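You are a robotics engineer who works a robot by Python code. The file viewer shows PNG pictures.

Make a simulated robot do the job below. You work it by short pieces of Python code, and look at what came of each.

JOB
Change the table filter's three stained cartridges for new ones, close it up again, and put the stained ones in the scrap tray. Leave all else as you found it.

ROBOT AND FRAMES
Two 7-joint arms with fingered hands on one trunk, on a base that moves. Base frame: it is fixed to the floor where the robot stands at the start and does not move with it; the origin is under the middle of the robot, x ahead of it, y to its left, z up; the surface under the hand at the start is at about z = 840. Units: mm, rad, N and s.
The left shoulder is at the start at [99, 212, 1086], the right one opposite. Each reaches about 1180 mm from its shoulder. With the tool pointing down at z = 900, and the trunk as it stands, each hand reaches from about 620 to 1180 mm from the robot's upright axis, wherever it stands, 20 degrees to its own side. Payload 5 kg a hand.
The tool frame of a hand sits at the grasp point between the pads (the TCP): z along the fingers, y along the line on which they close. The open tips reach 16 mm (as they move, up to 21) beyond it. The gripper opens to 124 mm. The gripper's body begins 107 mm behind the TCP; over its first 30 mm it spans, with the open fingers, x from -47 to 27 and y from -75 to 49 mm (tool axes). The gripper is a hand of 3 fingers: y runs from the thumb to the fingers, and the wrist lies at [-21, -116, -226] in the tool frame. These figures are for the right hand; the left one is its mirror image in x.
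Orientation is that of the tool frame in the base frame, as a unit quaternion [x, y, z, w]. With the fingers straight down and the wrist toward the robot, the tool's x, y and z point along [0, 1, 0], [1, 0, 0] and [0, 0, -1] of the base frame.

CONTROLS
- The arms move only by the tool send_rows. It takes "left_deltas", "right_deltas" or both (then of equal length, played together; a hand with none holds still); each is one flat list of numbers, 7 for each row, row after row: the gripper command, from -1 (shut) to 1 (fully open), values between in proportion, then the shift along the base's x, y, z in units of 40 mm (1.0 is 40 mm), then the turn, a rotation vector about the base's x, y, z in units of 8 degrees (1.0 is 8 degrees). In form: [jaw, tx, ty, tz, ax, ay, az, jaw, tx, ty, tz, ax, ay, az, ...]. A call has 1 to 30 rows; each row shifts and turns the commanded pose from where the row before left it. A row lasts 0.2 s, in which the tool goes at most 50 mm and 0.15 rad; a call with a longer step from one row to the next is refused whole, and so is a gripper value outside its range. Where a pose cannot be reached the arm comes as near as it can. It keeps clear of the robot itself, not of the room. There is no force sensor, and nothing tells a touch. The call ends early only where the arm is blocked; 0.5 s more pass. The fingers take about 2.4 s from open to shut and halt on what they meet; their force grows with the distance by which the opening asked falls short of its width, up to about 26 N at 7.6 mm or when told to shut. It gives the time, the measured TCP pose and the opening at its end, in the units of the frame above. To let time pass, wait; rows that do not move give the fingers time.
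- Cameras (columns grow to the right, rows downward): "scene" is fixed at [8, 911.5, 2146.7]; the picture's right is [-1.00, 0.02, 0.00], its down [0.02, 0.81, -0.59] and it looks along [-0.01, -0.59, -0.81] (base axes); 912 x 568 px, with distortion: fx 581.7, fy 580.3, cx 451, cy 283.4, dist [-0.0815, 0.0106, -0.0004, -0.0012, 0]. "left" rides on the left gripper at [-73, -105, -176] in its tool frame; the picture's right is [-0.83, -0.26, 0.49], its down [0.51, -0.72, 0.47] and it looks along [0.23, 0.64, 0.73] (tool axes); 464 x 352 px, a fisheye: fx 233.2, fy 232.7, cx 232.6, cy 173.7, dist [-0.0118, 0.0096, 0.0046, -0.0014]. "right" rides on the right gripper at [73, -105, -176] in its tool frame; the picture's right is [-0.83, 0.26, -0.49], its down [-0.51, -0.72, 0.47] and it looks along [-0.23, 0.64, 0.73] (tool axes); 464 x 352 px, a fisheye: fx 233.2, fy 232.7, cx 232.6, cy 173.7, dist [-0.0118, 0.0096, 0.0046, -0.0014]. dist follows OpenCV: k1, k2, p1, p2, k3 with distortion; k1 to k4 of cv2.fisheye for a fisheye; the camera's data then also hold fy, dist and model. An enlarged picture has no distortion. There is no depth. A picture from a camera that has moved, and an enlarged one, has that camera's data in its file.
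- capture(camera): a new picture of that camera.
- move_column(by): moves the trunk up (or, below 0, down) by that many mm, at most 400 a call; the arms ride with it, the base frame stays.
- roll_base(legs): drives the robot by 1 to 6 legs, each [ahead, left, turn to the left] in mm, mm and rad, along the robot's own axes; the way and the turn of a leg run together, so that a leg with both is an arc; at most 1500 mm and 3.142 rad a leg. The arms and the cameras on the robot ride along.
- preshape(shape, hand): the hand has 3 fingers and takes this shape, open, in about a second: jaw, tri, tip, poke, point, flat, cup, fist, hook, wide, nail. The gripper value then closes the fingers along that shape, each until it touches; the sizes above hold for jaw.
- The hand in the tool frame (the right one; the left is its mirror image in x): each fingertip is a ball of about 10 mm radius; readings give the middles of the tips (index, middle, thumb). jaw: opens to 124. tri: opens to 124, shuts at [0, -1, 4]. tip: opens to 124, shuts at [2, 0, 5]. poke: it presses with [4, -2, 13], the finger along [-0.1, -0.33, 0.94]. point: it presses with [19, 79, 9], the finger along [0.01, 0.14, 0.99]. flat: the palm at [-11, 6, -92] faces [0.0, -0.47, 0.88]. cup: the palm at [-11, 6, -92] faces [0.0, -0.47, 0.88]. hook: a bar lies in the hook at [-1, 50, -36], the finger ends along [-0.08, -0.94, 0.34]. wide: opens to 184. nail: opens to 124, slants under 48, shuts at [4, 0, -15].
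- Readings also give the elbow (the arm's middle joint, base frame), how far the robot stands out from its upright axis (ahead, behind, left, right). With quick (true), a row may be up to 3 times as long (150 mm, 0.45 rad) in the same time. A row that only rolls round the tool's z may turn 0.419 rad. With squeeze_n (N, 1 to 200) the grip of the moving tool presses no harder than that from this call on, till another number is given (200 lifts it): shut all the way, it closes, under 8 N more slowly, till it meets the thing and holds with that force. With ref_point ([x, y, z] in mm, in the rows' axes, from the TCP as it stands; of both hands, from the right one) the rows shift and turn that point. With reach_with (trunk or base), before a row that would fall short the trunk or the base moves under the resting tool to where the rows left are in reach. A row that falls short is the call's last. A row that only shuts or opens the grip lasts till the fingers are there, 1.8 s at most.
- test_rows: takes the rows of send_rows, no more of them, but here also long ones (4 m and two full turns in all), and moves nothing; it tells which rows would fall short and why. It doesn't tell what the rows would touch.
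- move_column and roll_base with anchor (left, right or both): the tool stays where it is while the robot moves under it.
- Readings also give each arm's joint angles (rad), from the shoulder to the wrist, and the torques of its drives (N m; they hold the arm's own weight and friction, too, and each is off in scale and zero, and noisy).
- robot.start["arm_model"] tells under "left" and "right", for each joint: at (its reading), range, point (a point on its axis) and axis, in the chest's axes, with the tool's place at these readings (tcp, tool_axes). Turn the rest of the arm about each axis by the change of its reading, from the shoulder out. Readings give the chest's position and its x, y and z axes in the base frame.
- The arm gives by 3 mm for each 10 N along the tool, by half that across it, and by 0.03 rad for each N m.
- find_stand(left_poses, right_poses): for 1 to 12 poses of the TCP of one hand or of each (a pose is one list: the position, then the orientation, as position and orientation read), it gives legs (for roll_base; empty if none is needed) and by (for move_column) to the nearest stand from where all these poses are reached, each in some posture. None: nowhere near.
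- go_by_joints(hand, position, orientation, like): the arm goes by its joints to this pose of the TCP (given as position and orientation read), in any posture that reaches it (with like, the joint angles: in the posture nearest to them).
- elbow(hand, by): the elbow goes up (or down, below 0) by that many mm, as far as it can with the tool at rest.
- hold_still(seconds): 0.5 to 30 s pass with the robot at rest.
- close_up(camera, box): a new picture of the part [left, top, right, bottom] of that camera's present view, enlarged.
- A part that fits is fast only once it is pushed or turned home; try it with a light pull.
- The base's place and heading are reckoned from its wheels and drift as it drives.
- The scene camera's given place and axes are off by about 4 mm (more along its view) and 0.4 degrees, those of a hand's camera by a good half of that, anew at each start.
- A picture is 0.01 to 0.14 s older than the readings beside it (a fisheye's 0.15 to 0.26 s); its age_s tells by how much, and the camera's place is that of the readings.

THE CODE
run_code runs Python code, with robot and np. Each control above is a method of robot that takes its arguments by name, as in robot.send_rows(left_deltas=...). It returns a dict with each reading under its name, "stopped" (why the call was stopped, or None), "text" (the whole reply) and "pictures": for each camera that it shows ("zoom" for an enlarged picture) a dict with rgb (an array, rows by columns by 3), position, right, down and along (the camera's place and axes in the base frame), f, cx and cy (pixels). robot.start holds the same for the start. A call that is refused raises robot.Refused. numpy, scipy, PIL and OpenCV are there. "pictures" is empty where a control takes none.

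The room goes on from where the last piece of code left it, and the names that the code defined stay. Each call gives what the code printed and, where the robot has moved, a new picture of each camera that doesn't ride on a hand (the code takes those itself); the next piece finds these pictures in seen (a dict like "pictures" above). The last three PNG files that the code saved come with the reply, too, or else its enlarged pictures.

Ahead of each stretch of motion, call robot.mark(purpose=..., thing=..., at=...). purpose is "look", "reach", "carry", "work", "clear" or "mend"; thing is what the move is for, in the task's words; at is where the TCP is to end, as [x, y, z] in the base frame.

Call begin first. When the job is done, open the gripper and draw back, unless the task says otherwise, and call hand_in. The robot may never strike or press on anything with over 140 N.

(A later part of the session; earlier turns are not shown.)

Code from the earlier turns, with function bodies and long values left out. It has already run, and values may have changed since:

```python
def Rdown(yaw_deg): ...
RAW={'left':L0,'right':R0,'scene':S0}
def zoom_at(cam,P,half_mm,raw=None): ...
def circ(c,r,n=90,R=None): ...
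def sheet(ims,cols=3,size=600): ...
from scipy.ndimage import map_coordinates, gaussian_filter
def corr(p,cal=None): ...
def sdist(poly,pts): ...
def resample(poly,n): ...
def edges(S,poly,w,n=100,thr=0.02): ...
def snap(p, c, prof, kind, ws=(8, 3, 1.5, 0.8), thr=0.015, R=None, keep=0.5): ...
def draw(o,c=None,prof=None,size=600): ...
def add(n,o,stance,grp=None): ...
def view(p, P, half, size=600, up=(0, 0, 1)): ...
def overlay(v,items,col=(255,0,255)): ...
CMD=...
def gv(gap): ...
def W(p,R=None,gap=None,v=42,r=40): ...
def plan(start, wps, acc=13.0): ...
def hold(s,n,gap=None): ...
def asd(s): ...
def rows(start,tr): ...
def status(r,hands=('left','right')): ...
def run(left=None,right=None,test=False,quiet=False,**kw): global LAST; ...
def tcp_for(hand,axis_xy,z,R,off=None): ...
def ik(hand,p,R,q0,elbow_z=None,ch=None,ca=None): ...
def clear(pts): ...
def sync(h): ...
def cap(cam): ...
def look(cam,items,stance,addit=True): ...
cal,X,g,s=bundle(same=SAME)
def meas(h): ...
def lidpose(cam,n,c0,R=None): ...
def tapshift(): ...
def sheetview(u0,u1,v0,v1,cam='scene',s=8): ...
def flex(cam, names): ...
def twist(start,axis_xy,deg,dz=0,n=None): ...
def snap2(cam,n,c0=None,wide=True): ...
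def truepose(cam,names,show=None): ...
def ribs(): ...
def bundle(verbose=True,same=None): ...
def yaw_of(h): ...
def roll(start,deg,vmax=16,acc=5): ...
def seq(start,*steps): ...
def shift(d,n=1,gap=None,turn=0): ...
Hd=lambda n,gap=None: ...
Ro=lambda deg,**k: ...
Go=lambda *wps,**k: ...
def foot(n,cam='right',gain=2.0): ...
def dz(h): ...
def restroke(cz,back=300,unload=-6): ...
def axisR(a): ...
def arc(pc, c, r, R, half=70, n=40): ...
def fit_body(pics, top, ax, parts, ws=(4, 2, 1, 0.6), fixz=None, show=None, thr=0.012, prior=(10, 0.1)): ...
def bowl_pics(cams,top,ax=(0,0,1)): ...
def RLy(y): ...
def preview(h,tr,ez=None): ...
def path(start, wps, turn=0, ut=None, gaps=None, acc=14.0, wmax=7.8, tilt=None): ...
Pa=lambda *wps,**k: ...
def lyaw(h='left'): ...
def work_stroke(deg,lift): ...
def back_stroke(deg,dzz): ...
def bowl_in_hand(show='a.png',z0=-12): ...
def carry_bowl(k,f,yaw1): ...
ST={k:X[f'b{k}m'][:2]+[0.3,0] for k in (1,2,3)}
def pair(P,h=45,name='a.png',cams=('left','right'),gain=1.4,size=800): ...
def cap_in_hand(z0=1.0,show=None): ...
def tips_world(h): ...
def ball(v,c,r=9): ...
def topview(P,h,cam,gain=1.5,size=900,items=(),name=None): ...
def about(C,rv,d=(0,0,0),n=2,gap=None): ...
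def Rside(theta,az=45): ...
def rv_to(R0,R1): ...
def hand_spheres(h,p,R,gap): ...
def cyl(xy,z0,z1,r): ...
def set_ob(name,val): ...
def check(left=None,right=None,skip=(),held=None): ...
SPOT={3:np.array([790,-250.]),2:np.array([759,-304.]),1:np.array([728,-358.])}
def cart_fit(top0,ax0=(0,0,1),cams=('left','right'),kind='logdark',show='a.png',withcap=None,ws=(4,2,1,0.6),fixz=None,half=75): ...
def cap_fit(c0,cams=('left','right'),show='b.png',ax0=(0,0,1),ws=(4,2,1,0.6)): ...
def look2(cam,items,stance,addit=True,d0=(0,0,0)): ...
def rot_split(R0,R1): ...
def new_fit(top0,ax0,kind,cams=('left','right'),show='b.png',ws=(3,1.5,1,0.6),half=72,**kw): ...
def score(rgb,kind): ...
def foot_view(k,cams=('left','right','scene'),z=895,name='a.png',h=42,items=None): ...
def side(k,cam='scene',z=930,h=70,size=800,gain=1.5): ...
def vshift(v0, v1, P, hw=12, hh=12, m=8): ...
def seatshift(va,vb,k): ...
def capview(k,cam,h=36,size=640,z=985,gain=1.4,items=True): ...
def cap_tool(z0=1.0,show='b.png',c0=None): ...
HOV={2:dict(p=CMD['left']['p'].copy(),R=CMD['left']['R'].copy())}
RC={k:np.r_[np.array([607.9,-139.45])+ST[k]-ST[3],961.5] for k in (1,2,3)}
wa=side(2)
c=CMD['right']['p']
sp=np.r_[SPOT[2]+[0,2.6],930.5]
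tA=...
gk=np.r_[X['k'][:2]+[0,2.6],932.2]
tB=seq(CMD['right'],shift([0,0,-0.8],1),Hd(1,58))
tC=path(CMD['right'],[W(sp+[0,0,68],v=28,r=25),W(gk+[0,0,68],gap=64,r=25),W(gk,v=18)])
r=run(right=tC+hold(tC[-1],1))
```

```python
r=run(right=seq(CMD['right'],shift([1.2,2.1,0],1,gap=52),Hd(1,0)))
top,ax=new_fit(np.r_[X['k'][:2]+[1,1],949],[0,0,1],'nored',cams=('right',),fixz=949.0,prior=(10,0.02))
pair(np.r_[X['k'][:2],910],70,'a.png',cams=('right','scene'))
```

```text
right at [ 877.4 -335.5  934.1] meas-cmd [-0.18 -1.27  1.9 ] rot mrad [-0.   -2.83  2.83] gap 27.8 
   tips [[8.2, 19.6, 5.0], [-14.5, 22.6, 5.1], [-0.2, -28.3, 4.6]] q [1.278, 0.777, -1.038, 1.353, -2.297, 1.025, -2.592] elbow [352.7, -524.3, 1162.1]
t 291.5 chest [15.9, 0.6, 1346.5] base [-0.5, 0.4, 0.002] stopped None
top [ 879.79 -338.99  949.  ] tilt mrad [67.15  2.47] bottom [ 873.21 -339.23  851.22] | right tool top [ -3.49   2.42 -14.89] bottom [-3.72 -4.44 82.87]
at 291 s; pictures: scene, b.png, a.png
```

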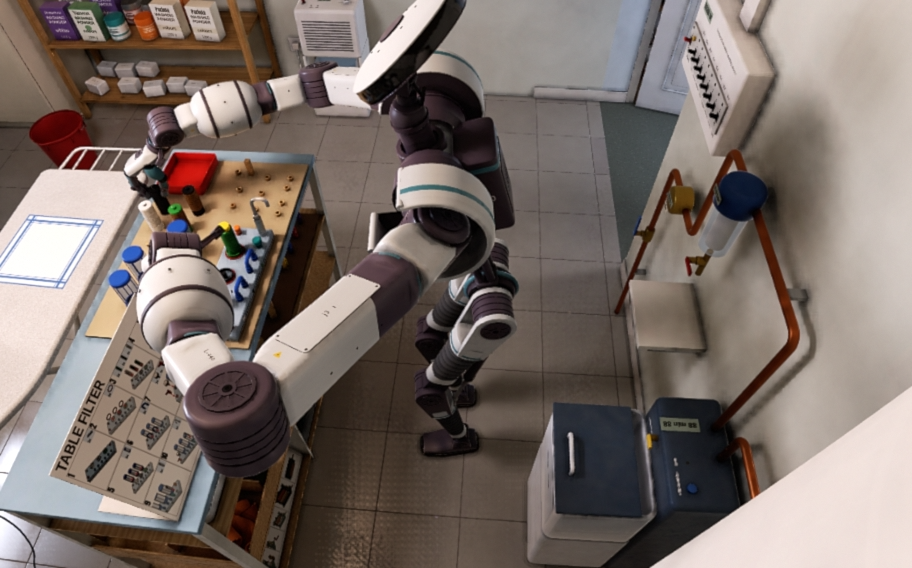

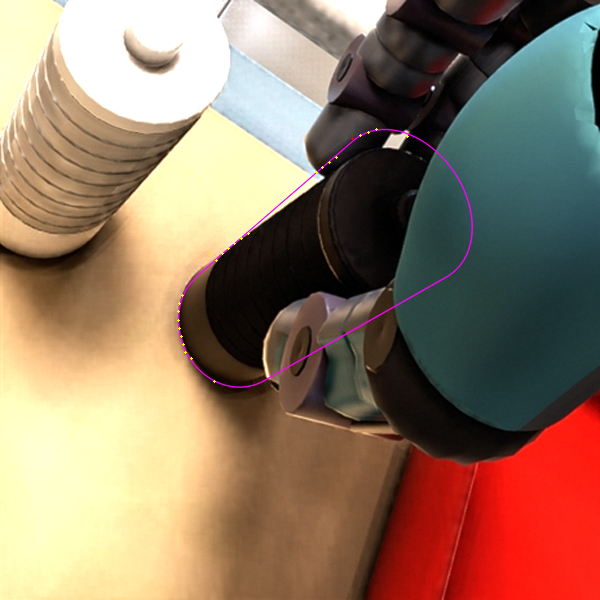

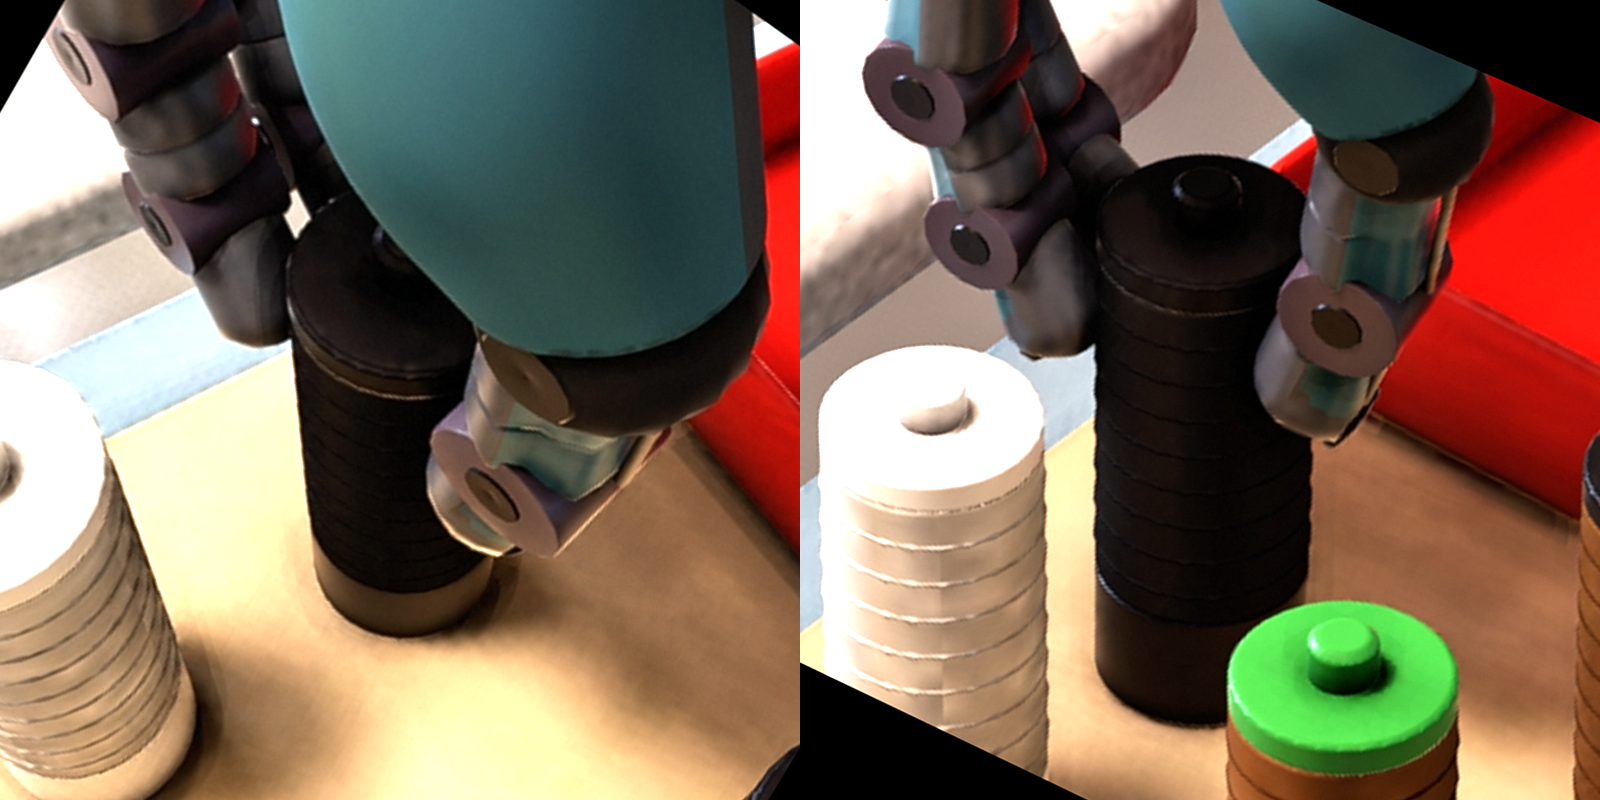

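```python
set_ob('k',None)
c=CMD['right']['p']; hv=np.r_[RC[2][:2]+[0.2,-0.5],987]
tR=path(CMD['right'],[W(c+[0,0,25],v=20,r=5),W(c+[-8,8,152],v=38,r=70),W([hv[0]+12,hv[1]-10,1092],r=70),W(hv+[0,0,25],v=32,r=15),W(hv,v=12)])
check(right=tR,held={'right':(-15,83,19)})
robot.mark(purpose='carry',thing='new carbon cartridge',at=RC[2].tolist())
r=run(right=tR+hold(tR[-1],1))
p,R=meas('right'); b=p+R@[-3,-1.5,82.9]; print(b)
foot_view(2,z=900,items=[circ(np.r_[ST[2],893],23.6),circ(b,19)])
```

```text
20 rows; close: {('right load', 'st2'): (5, 19), ('right load', 'w'): (24, 3), ('right', 'w'): (29, 0), ('right load', 'bowl3'): (29, 9), ('right load', 'st3'): (43, 12), 'hands': (111, 14)}
right at [618.4 -51.3 988.7] meas-cmd [ 1.47 -0.91  1.7 ] rot mrad [-0.   -0.    1.41] gap 24.4 
   tips [[9.9, 15.9, 3.5], [-15.2, 22.4, 5.6], [0.2, -26.1, 2.1]] q [1.25, 0.682, -1.203, 2.145, -2.592, 1.6, -1.888] elbow [369.3, -486.0, 1132.6]
t 295.9 chest [15.6, 0.5, 1347.1] base [-0.5, 0.4, 0.002] stopped None
[616.9 -54.3 905.8]
at 296 s; pictures: scene, a.png
```

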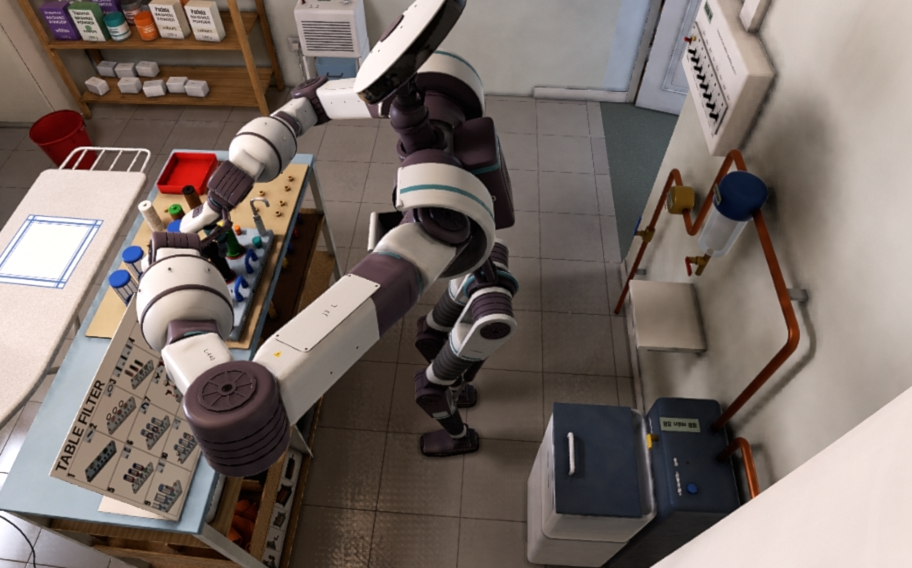

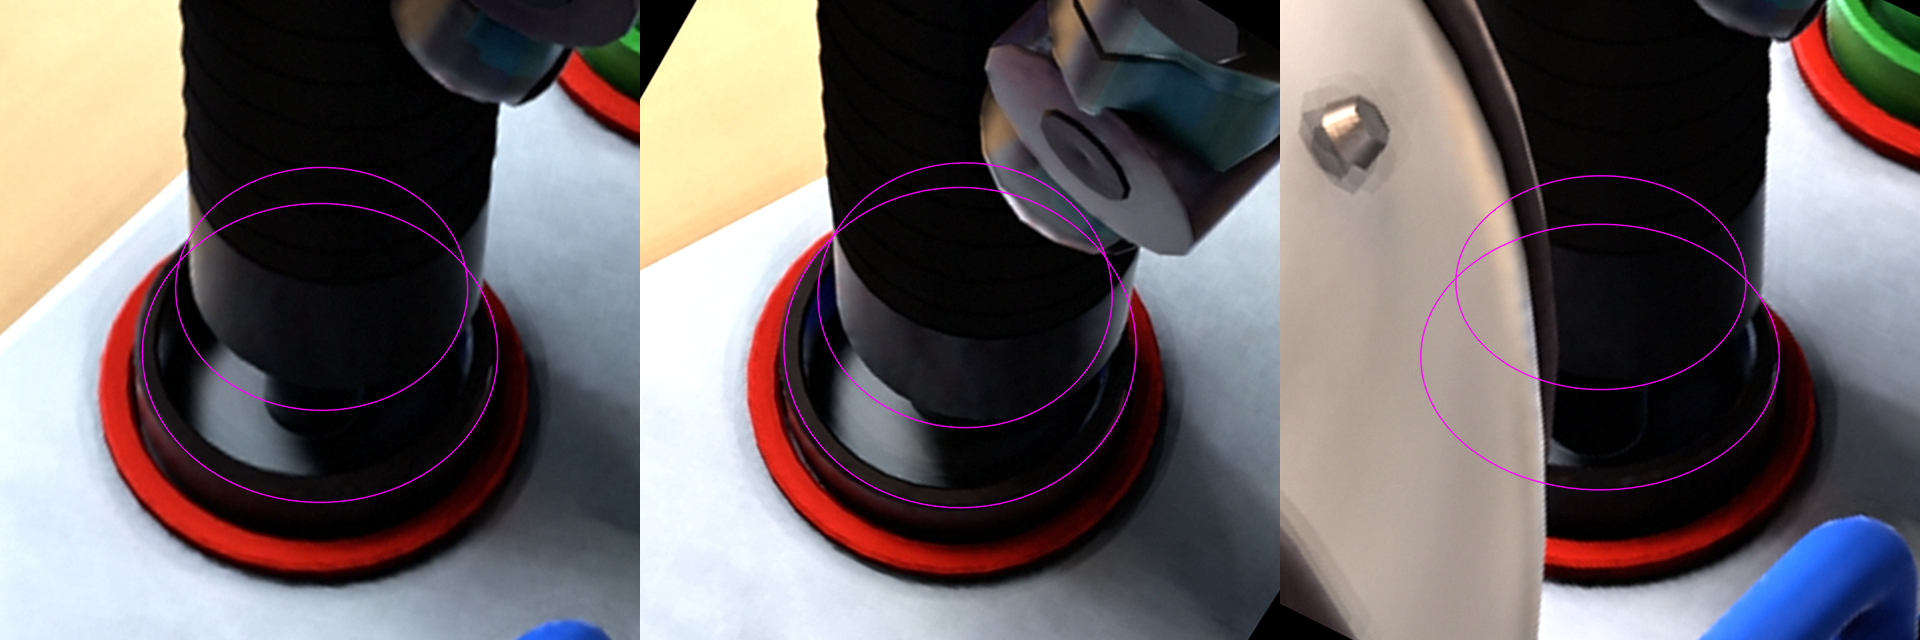

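```python
p,R=meas('right'); t0=p+R@[-5,-2.5,-15.1]
top,ax=new_fit(t0,[0.005,0.015,1],'nored',cams=('left','right','scene'),fixz=t0[2],ws=(2.5,1.5,1,0.6))
ims=[]
for cam in ('left','right','scene'):
    c=np.r_[ST[2],950]; zz=zoom_at(cam,c,85,corr(RAW[cam])); v=view(zz,c,72,660); v['rgb']=np.clip(255*(v['rgb']/255.)**0.55,0,255).astype(np.uint8)
    cb=np.array([615.3,-57,905.8]); ims.append(overlay(v,[circ(cb,19),circ(cb+[0,0,49],19),circ(cb+[0,0,98],19)]))
sheet(ims,3,660).save('a.png')
```

```text
top [ 614.41  -55.91 1003.8 ] tilt mrad [-23.02  21.26] bottom [616.66 -57.99 905.85] | right tool top [ -4.61  -4.   -15.1 ] bottom [-6.69 -1.75 82.85]
at 296 s; pictures: b.png, a.png
```

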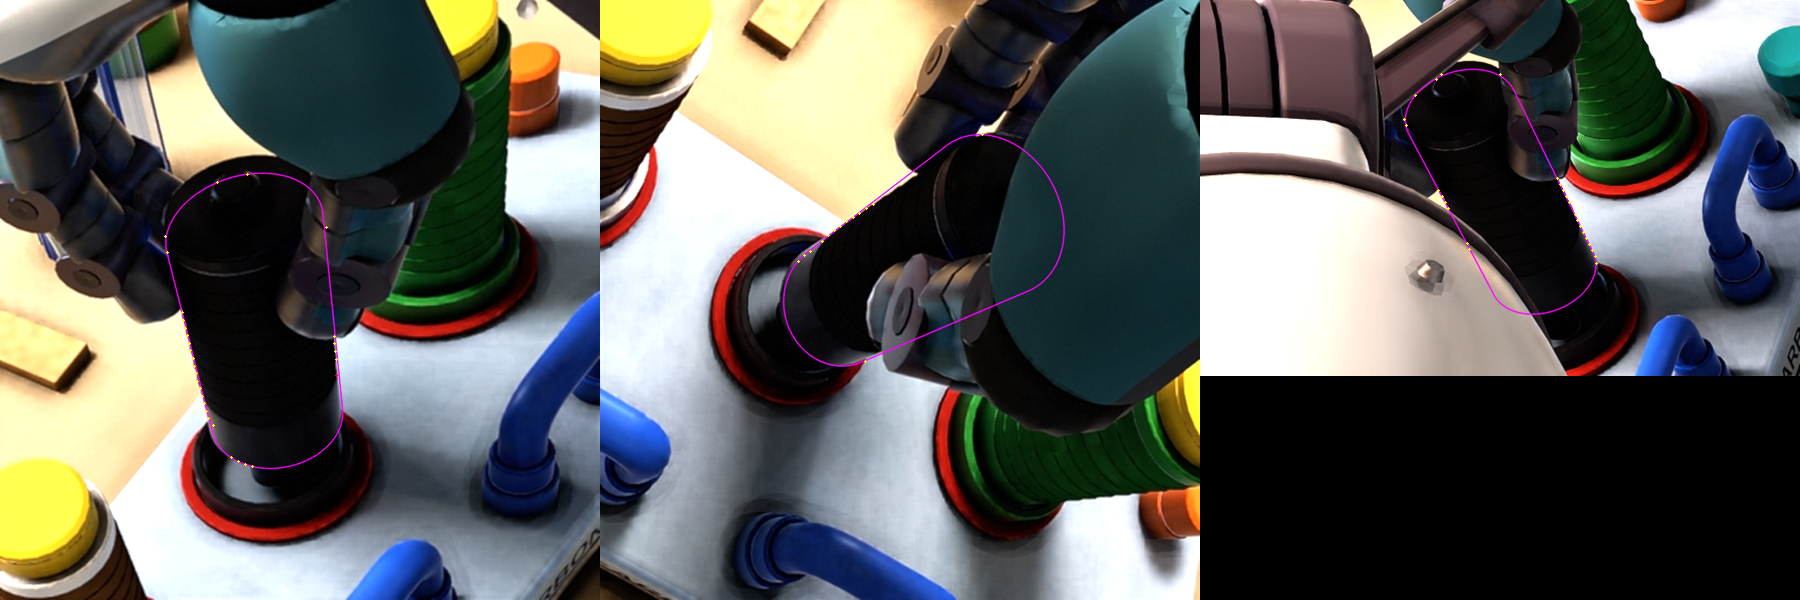

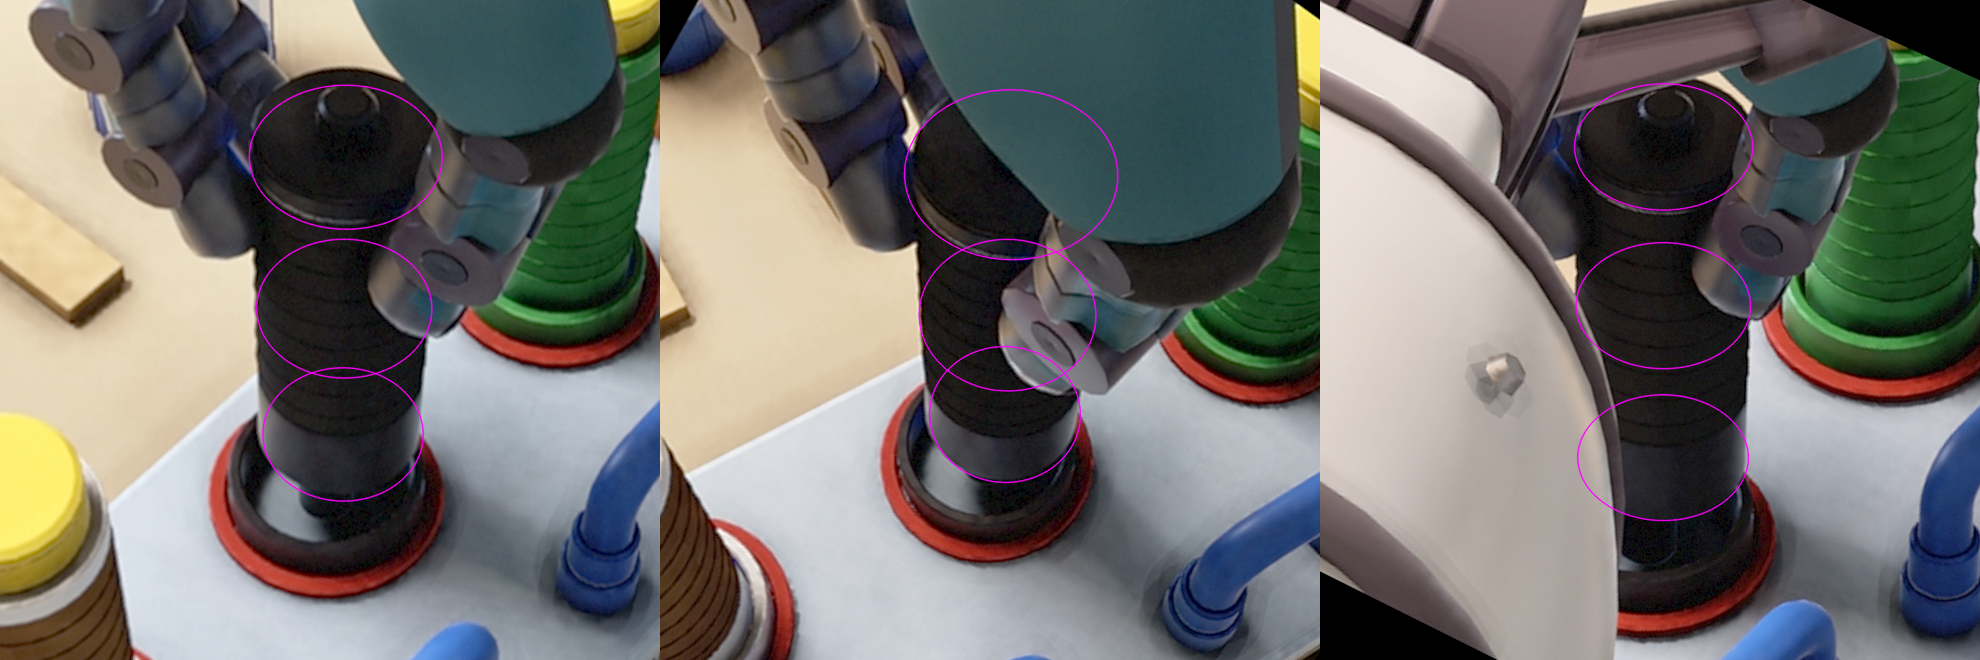

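```python
tR=seq(CMD['right'],about([-2,-7,-83],[-0.014,0,0],d=[1.0,4.2,-6],n=3),Hd(1))
r=run(right=tR,squeeze_n=12)
b=np.r_[ST[2],900]
def foot_view(k,cams=('left','right','scene'),z=895,name='a.png',h=42,items=None,gamma=0.6):
    ims=[]
    for cam in cams:
        cap(cam); c=np.r_[ST[k],z]
        zz=zoom_at(cam,c,h*1.2,corr(RAW[cam])); v=view(zz,c,h,640); v['rgb']=np.clip(255*(v['rgb']/255.)**gamma,0,255).astype(np.uint8)
        ims.append(overlay(v,items if items is not None else []))
    sheet(ims,len(cams),640).save(name)
foot_view(2,z=900,items=[circ(np.r_[ST[2],893],23.6),circ(b,19)])
```

```text
right at [618.9 -44.4 983.4] meas-cmd [0.97 0.63 2.51] rot mrad [ 4.1  -4.22  2.86] gap 23.7 
   tips [[8.2, 17.0, 4.6], [-16.4, 23.7, 4.6], [0.9, -27.4, 4.1]] q [1.248, 0.667, -1.215, 2.135, -2.606, 1.607, -1.885] elbow [371.9, -480.9, 1130.5]
t 296.9 chest [15.6, 0.5, 1347.1] base [-0.5, 0.4, 0.002] stopped None
at 297 s; pictures: scene, a.png
```

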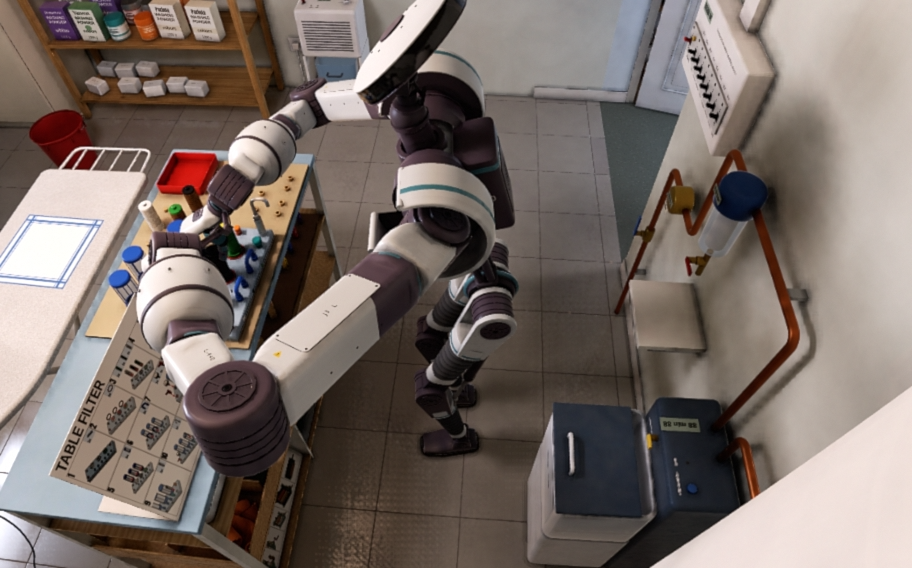

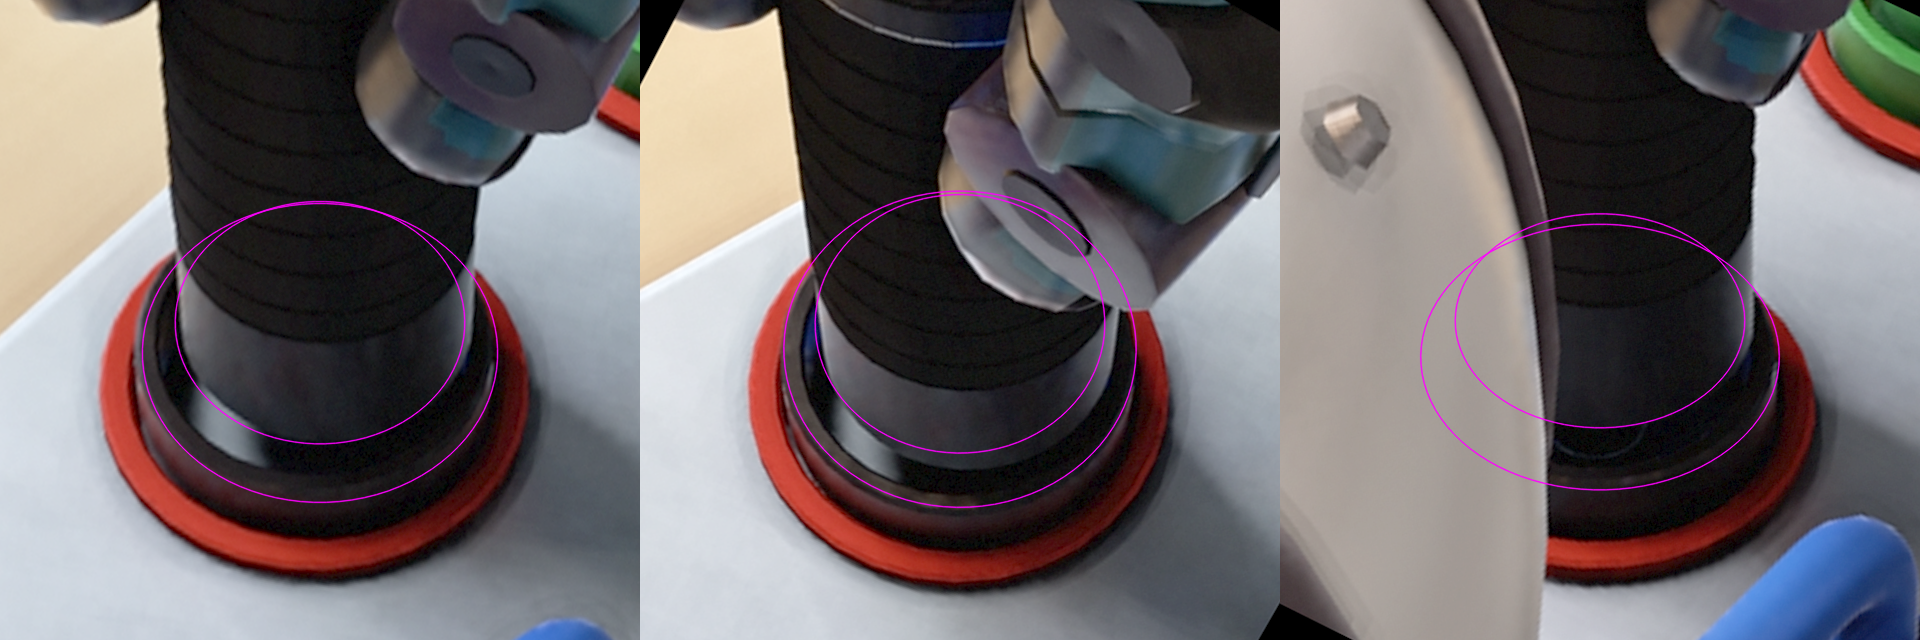

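```python
c=CMD['right']['p']
robot.mark(purpose='work',thing='new carbon cartridge, pressed home',at=[c[0]+1.7,c[1],962])
tR=seq(CMD['right'],shift([1.7,0.1,-0.7],1),Pa(W(np.r_[c[:2]+[1.7,0.1],959],v=4.5)),Hd(1))
r=run(right=tR)
wd=side(2)
print([[float(x) for x in vshift(wa,wd,P,hw,hh,5)] for P,hw,hh in [(np.r_[ST[2]+[-9,16],975],9,5),(np.r_[ST[2]+[-18,18],882],9,4)]])
g2=lambda v:np.clip(255*(v['rgb']/255.)**0.6,0,255).astype(np.uint8)
sheet([g2(wa),g2(wd)],2,800).save('b.png')
foot_view(2)
```

```text
right at [619.4 -44.3 963.2] meas-cmd [-0.23  0.63  4.2 ] rot mrad [ 4.1  -4.22  2.86] gap 25.5 
   tips [[8.2, 17.0, 4.6], [-16.4, 23.7, 4.6], [-0.1, -27.4, 2.9]] q [1.218, 0.663, -1.222, 2.115, -2.641, 1.581, -1.888] elbow [367.3, -482.1, 1118.6]
t 298.5 chest [15.4, -0.1, 1347.3] base [-0.5, 0.4, 0.002] stopped None
[[-3.0, 7.23, 0.55], [0.15, -0.05, 0.99]]
at 299 s; pictures: scene, b.png, a.png
```

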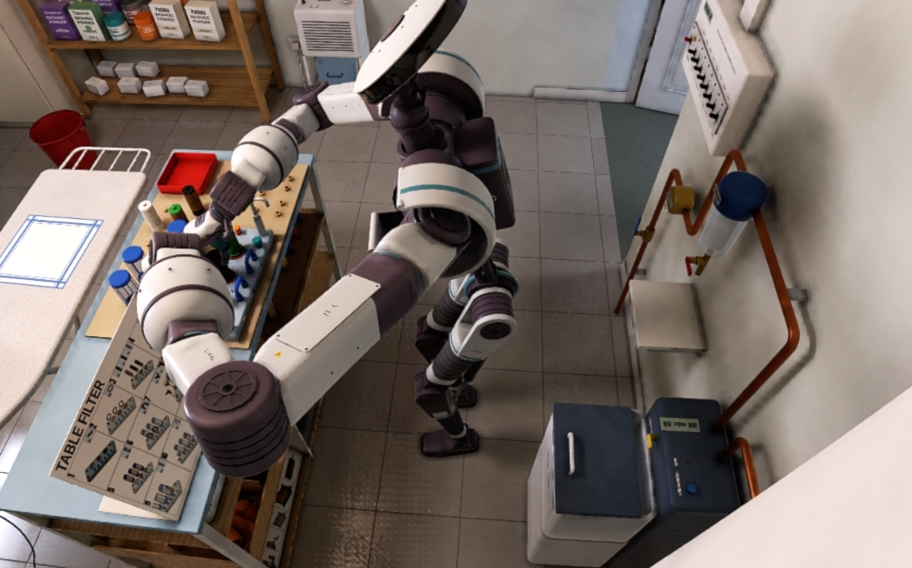

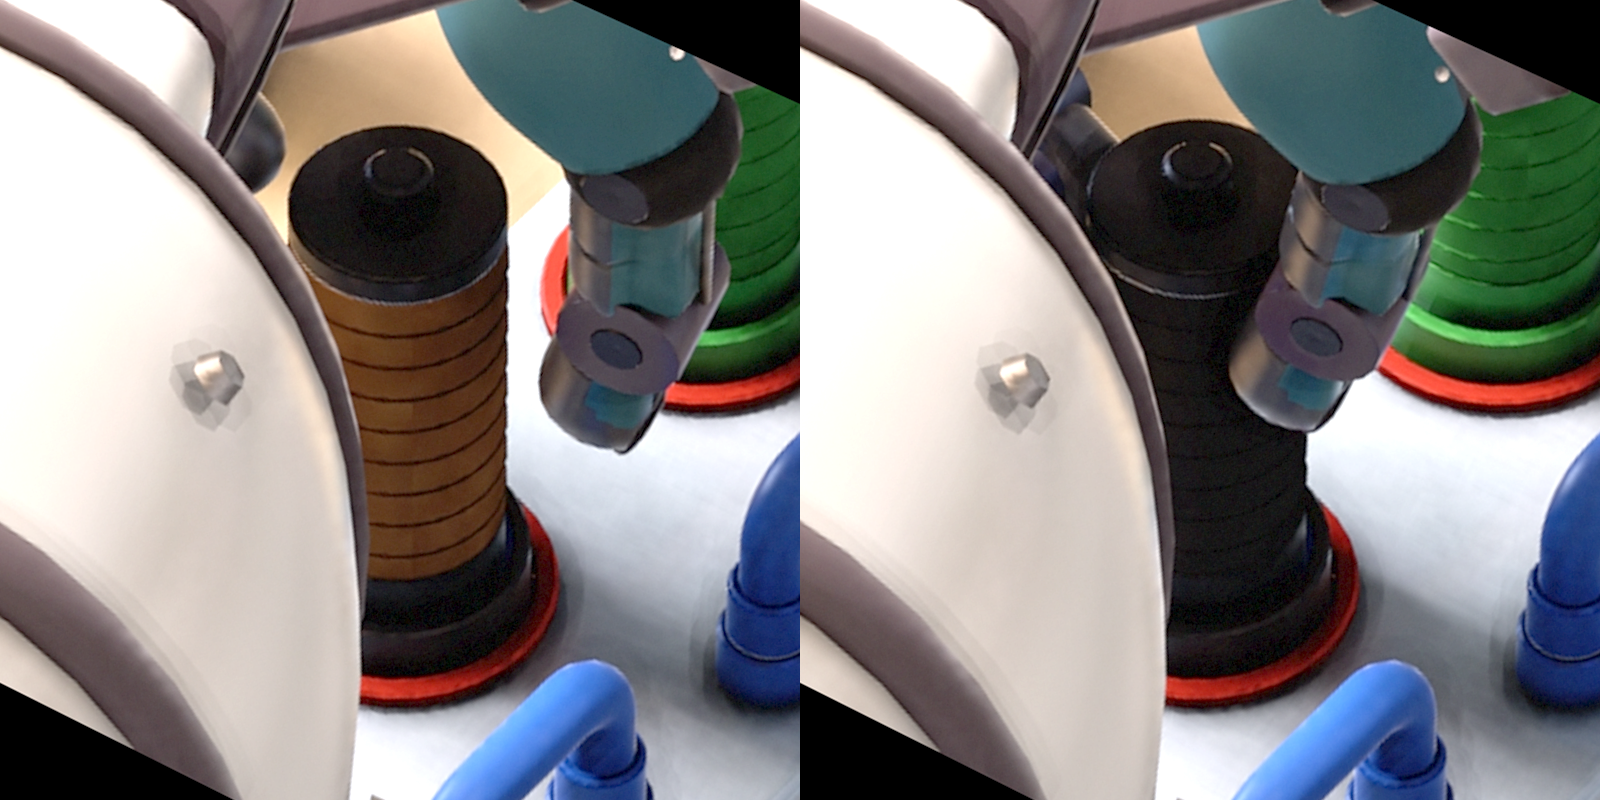

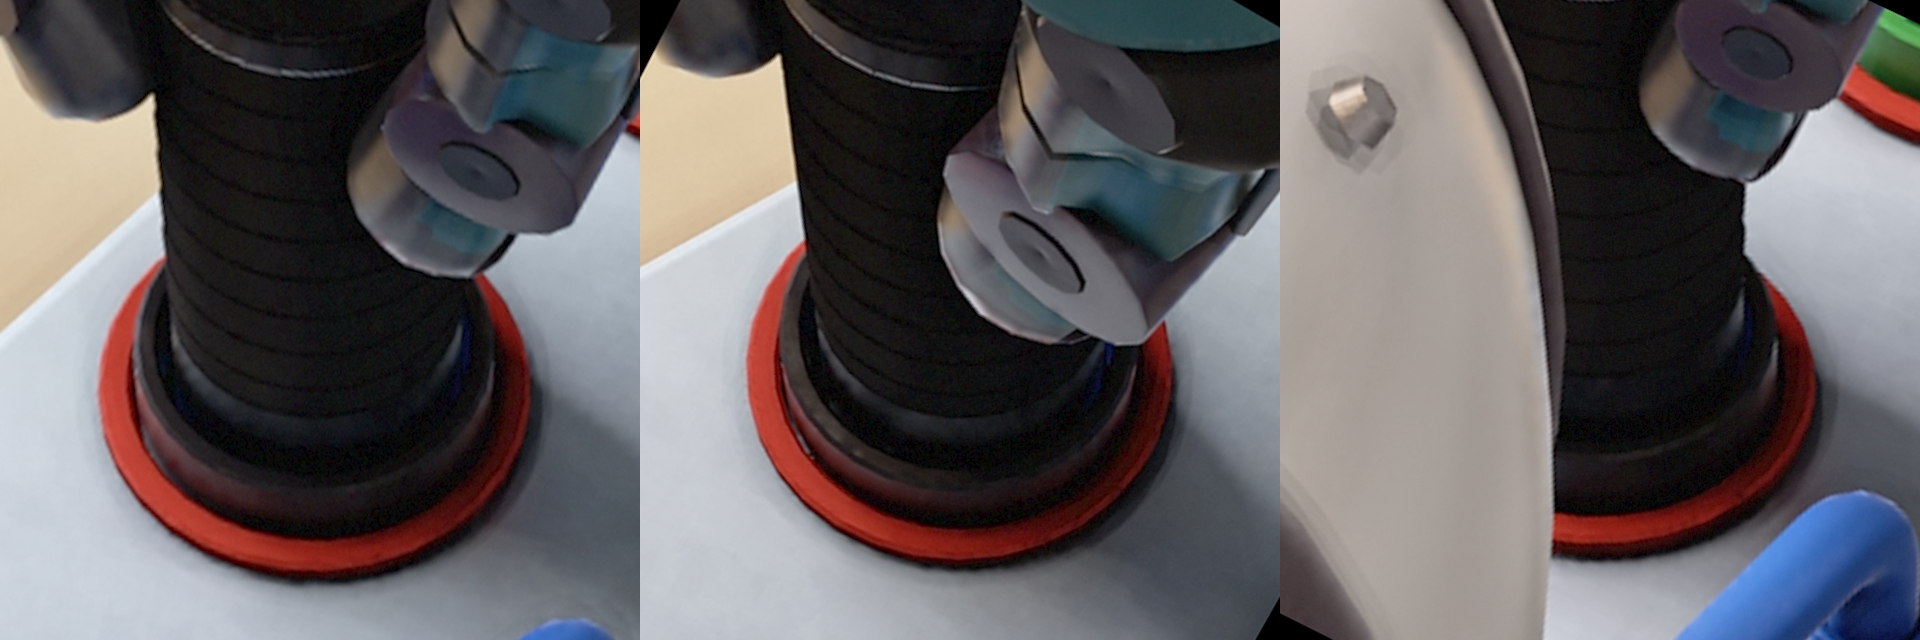

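```python
set_ob('st2',cyl(ST[2],879,987,19))
tR0=seq(CMD['right'],shift([0,0,-3],2),Hd(1),shift([0,0,4.5],1),Hd(3,60))
s=asd(tR0[-1])
tR1=path(s,[W(s['p']+[0,0,62],v=25,r=25),W([628,-130,1075],gap=64,r=50),W([635,-265,1085])],tilt=rv_to(s['R'],Rdown(0)),ut=(0.8,3))
hv=HOV[2]['p']
tL1=path(CMD['left'],[W(hv+[-4,30,60],r=50),W(hv+[0,0,12],v=25,r=8),W(hv+[0,0,-2],v=8)])
check(left=hold(CMD['left'],5)+tL1,right=tR1,held={'left':(0,14,16)}); print(len(tR1),len(tL1))
r=run(right=tR0,quiet=True)
robot.mark(purpose='clear',thing='new carbon cartridge',at=[635,-265,1085])
r=run(right=tR1[:4],quiet=True)
we=side(2); sheet([g2(wa),g2(we)],2,800).save('b.png')
robot.mark(purpose='carry',thing='yellow cap for the carbon cartridge',at=(hv-[0,0,16]).tolist())
check(left=tL1,right=tR1[4:],held={'left':(0,14,16)})
r=run(left=tL1+hold(tL1[-1],1),right=tR1[4:])
pair(np.r_[ST[2],985],42,'a.png',gain=1.7)
```

```text
17 rows; close: {('left load', 'st2'): (3, 16), ('left', 'st2'): (5, 16), ('right', 'st2'): (8, 0), ('left', 'st3'): (44, 16), 'hands': (102, 13)}
11 12
12 rows; close: {('left load', 'st2'): (3, 11), ('left', 'st2'): (5, 11), ('left', 'st3'): (44, 11), 'hands': (102, 8)}
left at [ 614.6  -54.4 1002.8] meas-cmd [ 1.18  1.54 -1.  ] rot mrad [ 2.   -3.47 -8.91] gap 20.9 
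   tips [[-9.5, 18.1, 3.9], [16.7, 19.8, 4.5], [-0.6, -25.4, 4.1]] q [2.028, 0.524, -2.047, 2.058, 0.846, -0.887, 1.344] elbow [460.9, 420.8, 1405.3]
right at [ 636.5 -265.8 1087.7] meas-cmd [ 1.5 -0.8  2.7] rot mrad [-1.41 -1.41  2.83] gap 62.2 
   tips [[9.3, 40.9, 5.3], [-15.3, 40.4, 4.7], [-0.2, -42.7, 3.0]] q [1.271, 1.11, -0.974, 2.178, -2.26, 1.398, -2.175] elbow [247.3, -627.1, 1229.5]
t 305.4 chest [16.1, 0.3, 1347.5] base [-0.5, 0.4, 0.002] stopped None
at 305 s; pictures: scene, b.png, a.png
```

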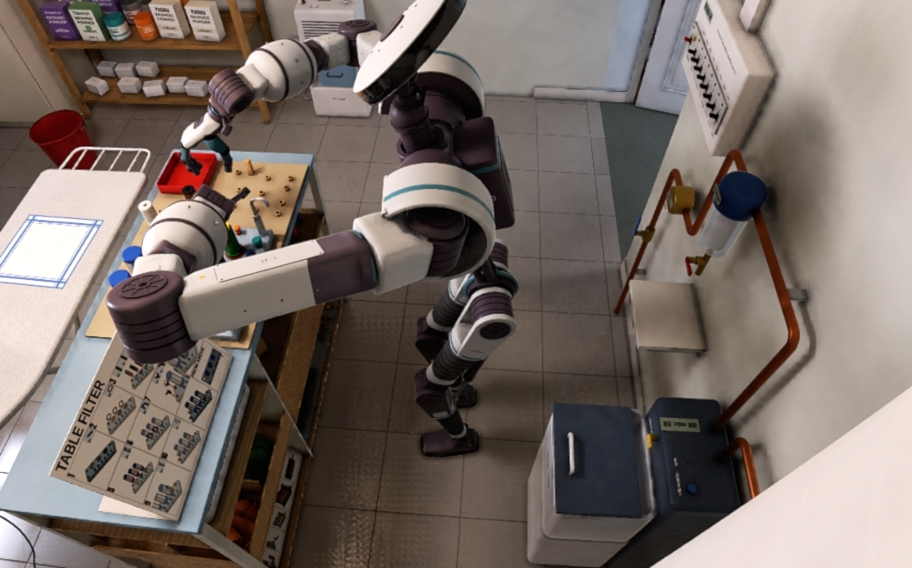

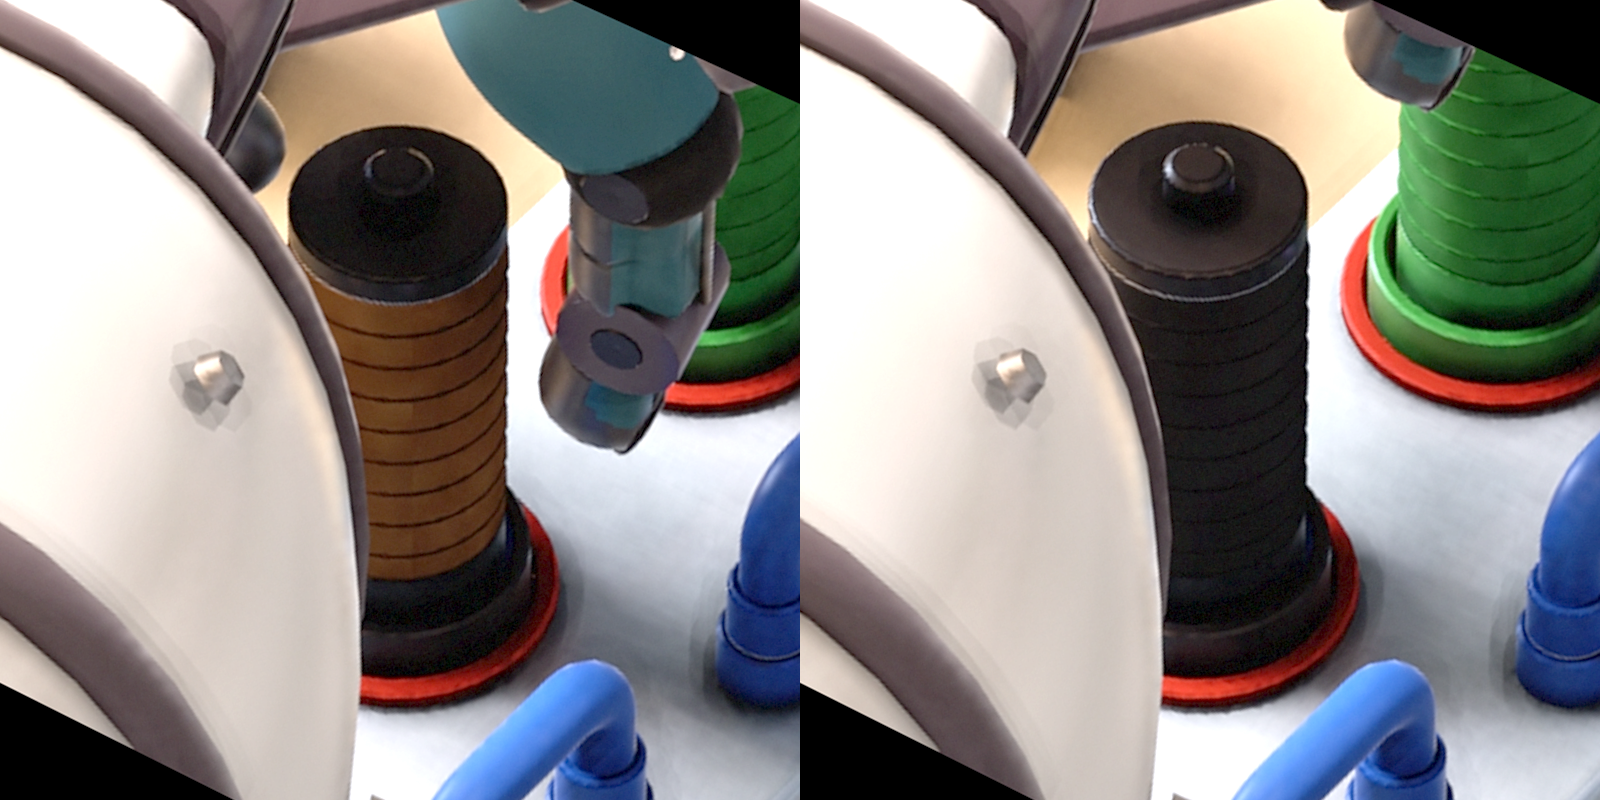

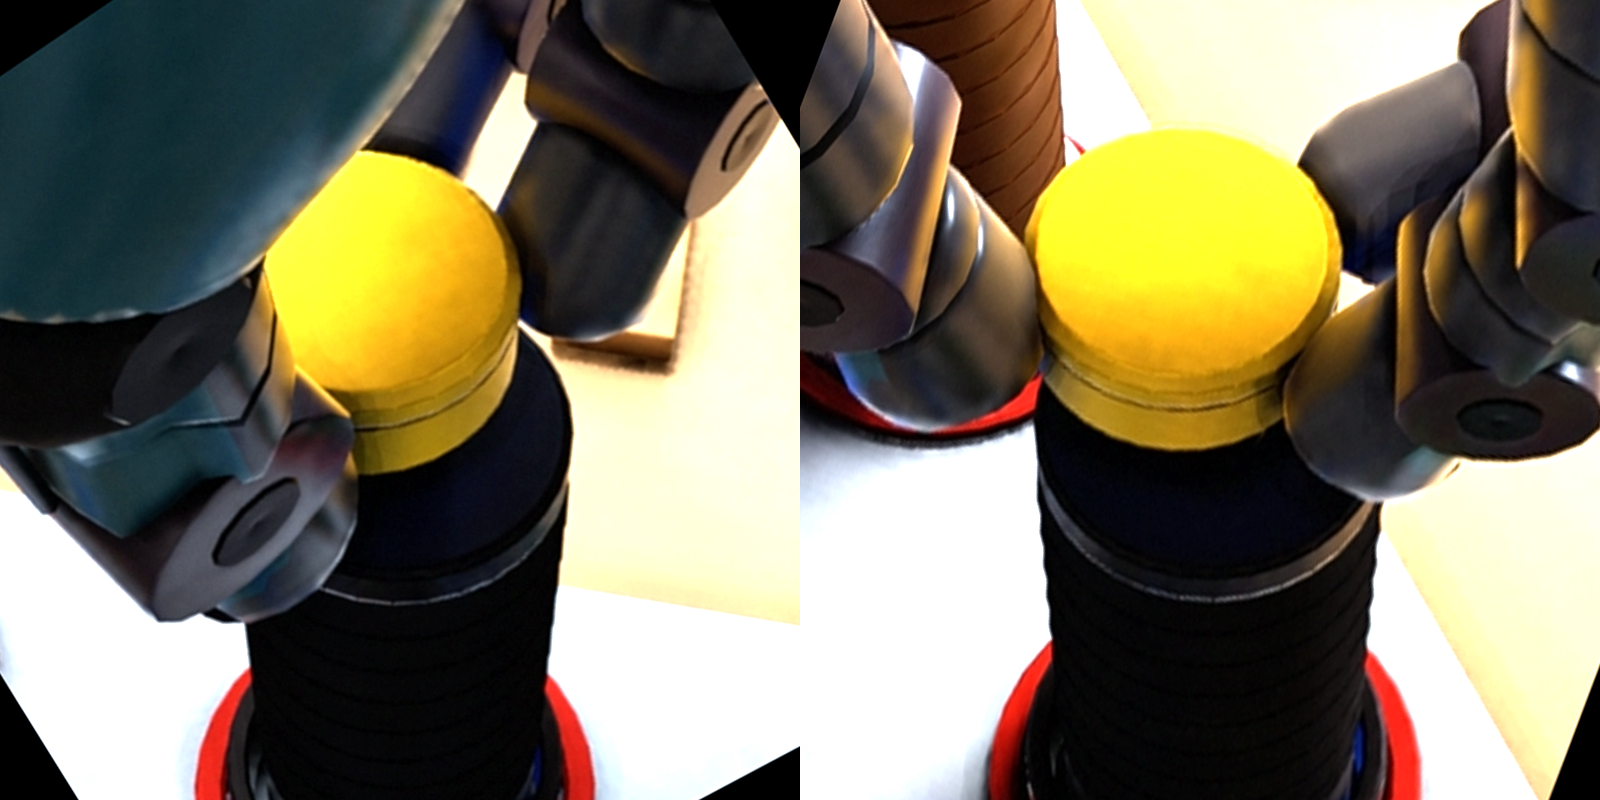

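```python
ct,cax=cap_fit([616,-48.5,1003])
def prof(v,x0,x1): return np.log(v['rgb'][:,x0:x1].astype(float).mean((1,2))+6)
pa,pe=prof(wa,385,415),prof(we,385,415)
from scipy.signal import find_peaks
for pp in (pa,pe):
    d=gaussian_filter(pp,1.2)-gaussian_filter(pp,6); i,_=find_peaks(-d[290:640],distance=20,prominence=0.01); print(i+290)
crop=lambda v,gm:np.clip(255*(v['rgb'][380:720,300:600]/255.*gm)**0.5,0,255).astype(np.uint8)
sheet([crop(wa,1.5),crop(we,5)],2,750).save('a.png')
```

```text
cap top [ 617.23  -47.76 1005.68] tilt mrad [ -2.44 -10.43] | left tool [ 7.07 -1.1  -2.86]
[299 336 368 400 432 463 495 526 556 581 602 630]
[304 332 364 396 428 459 490 522 552 575 622]
at 305 s; pictures: b.png, a.png
```

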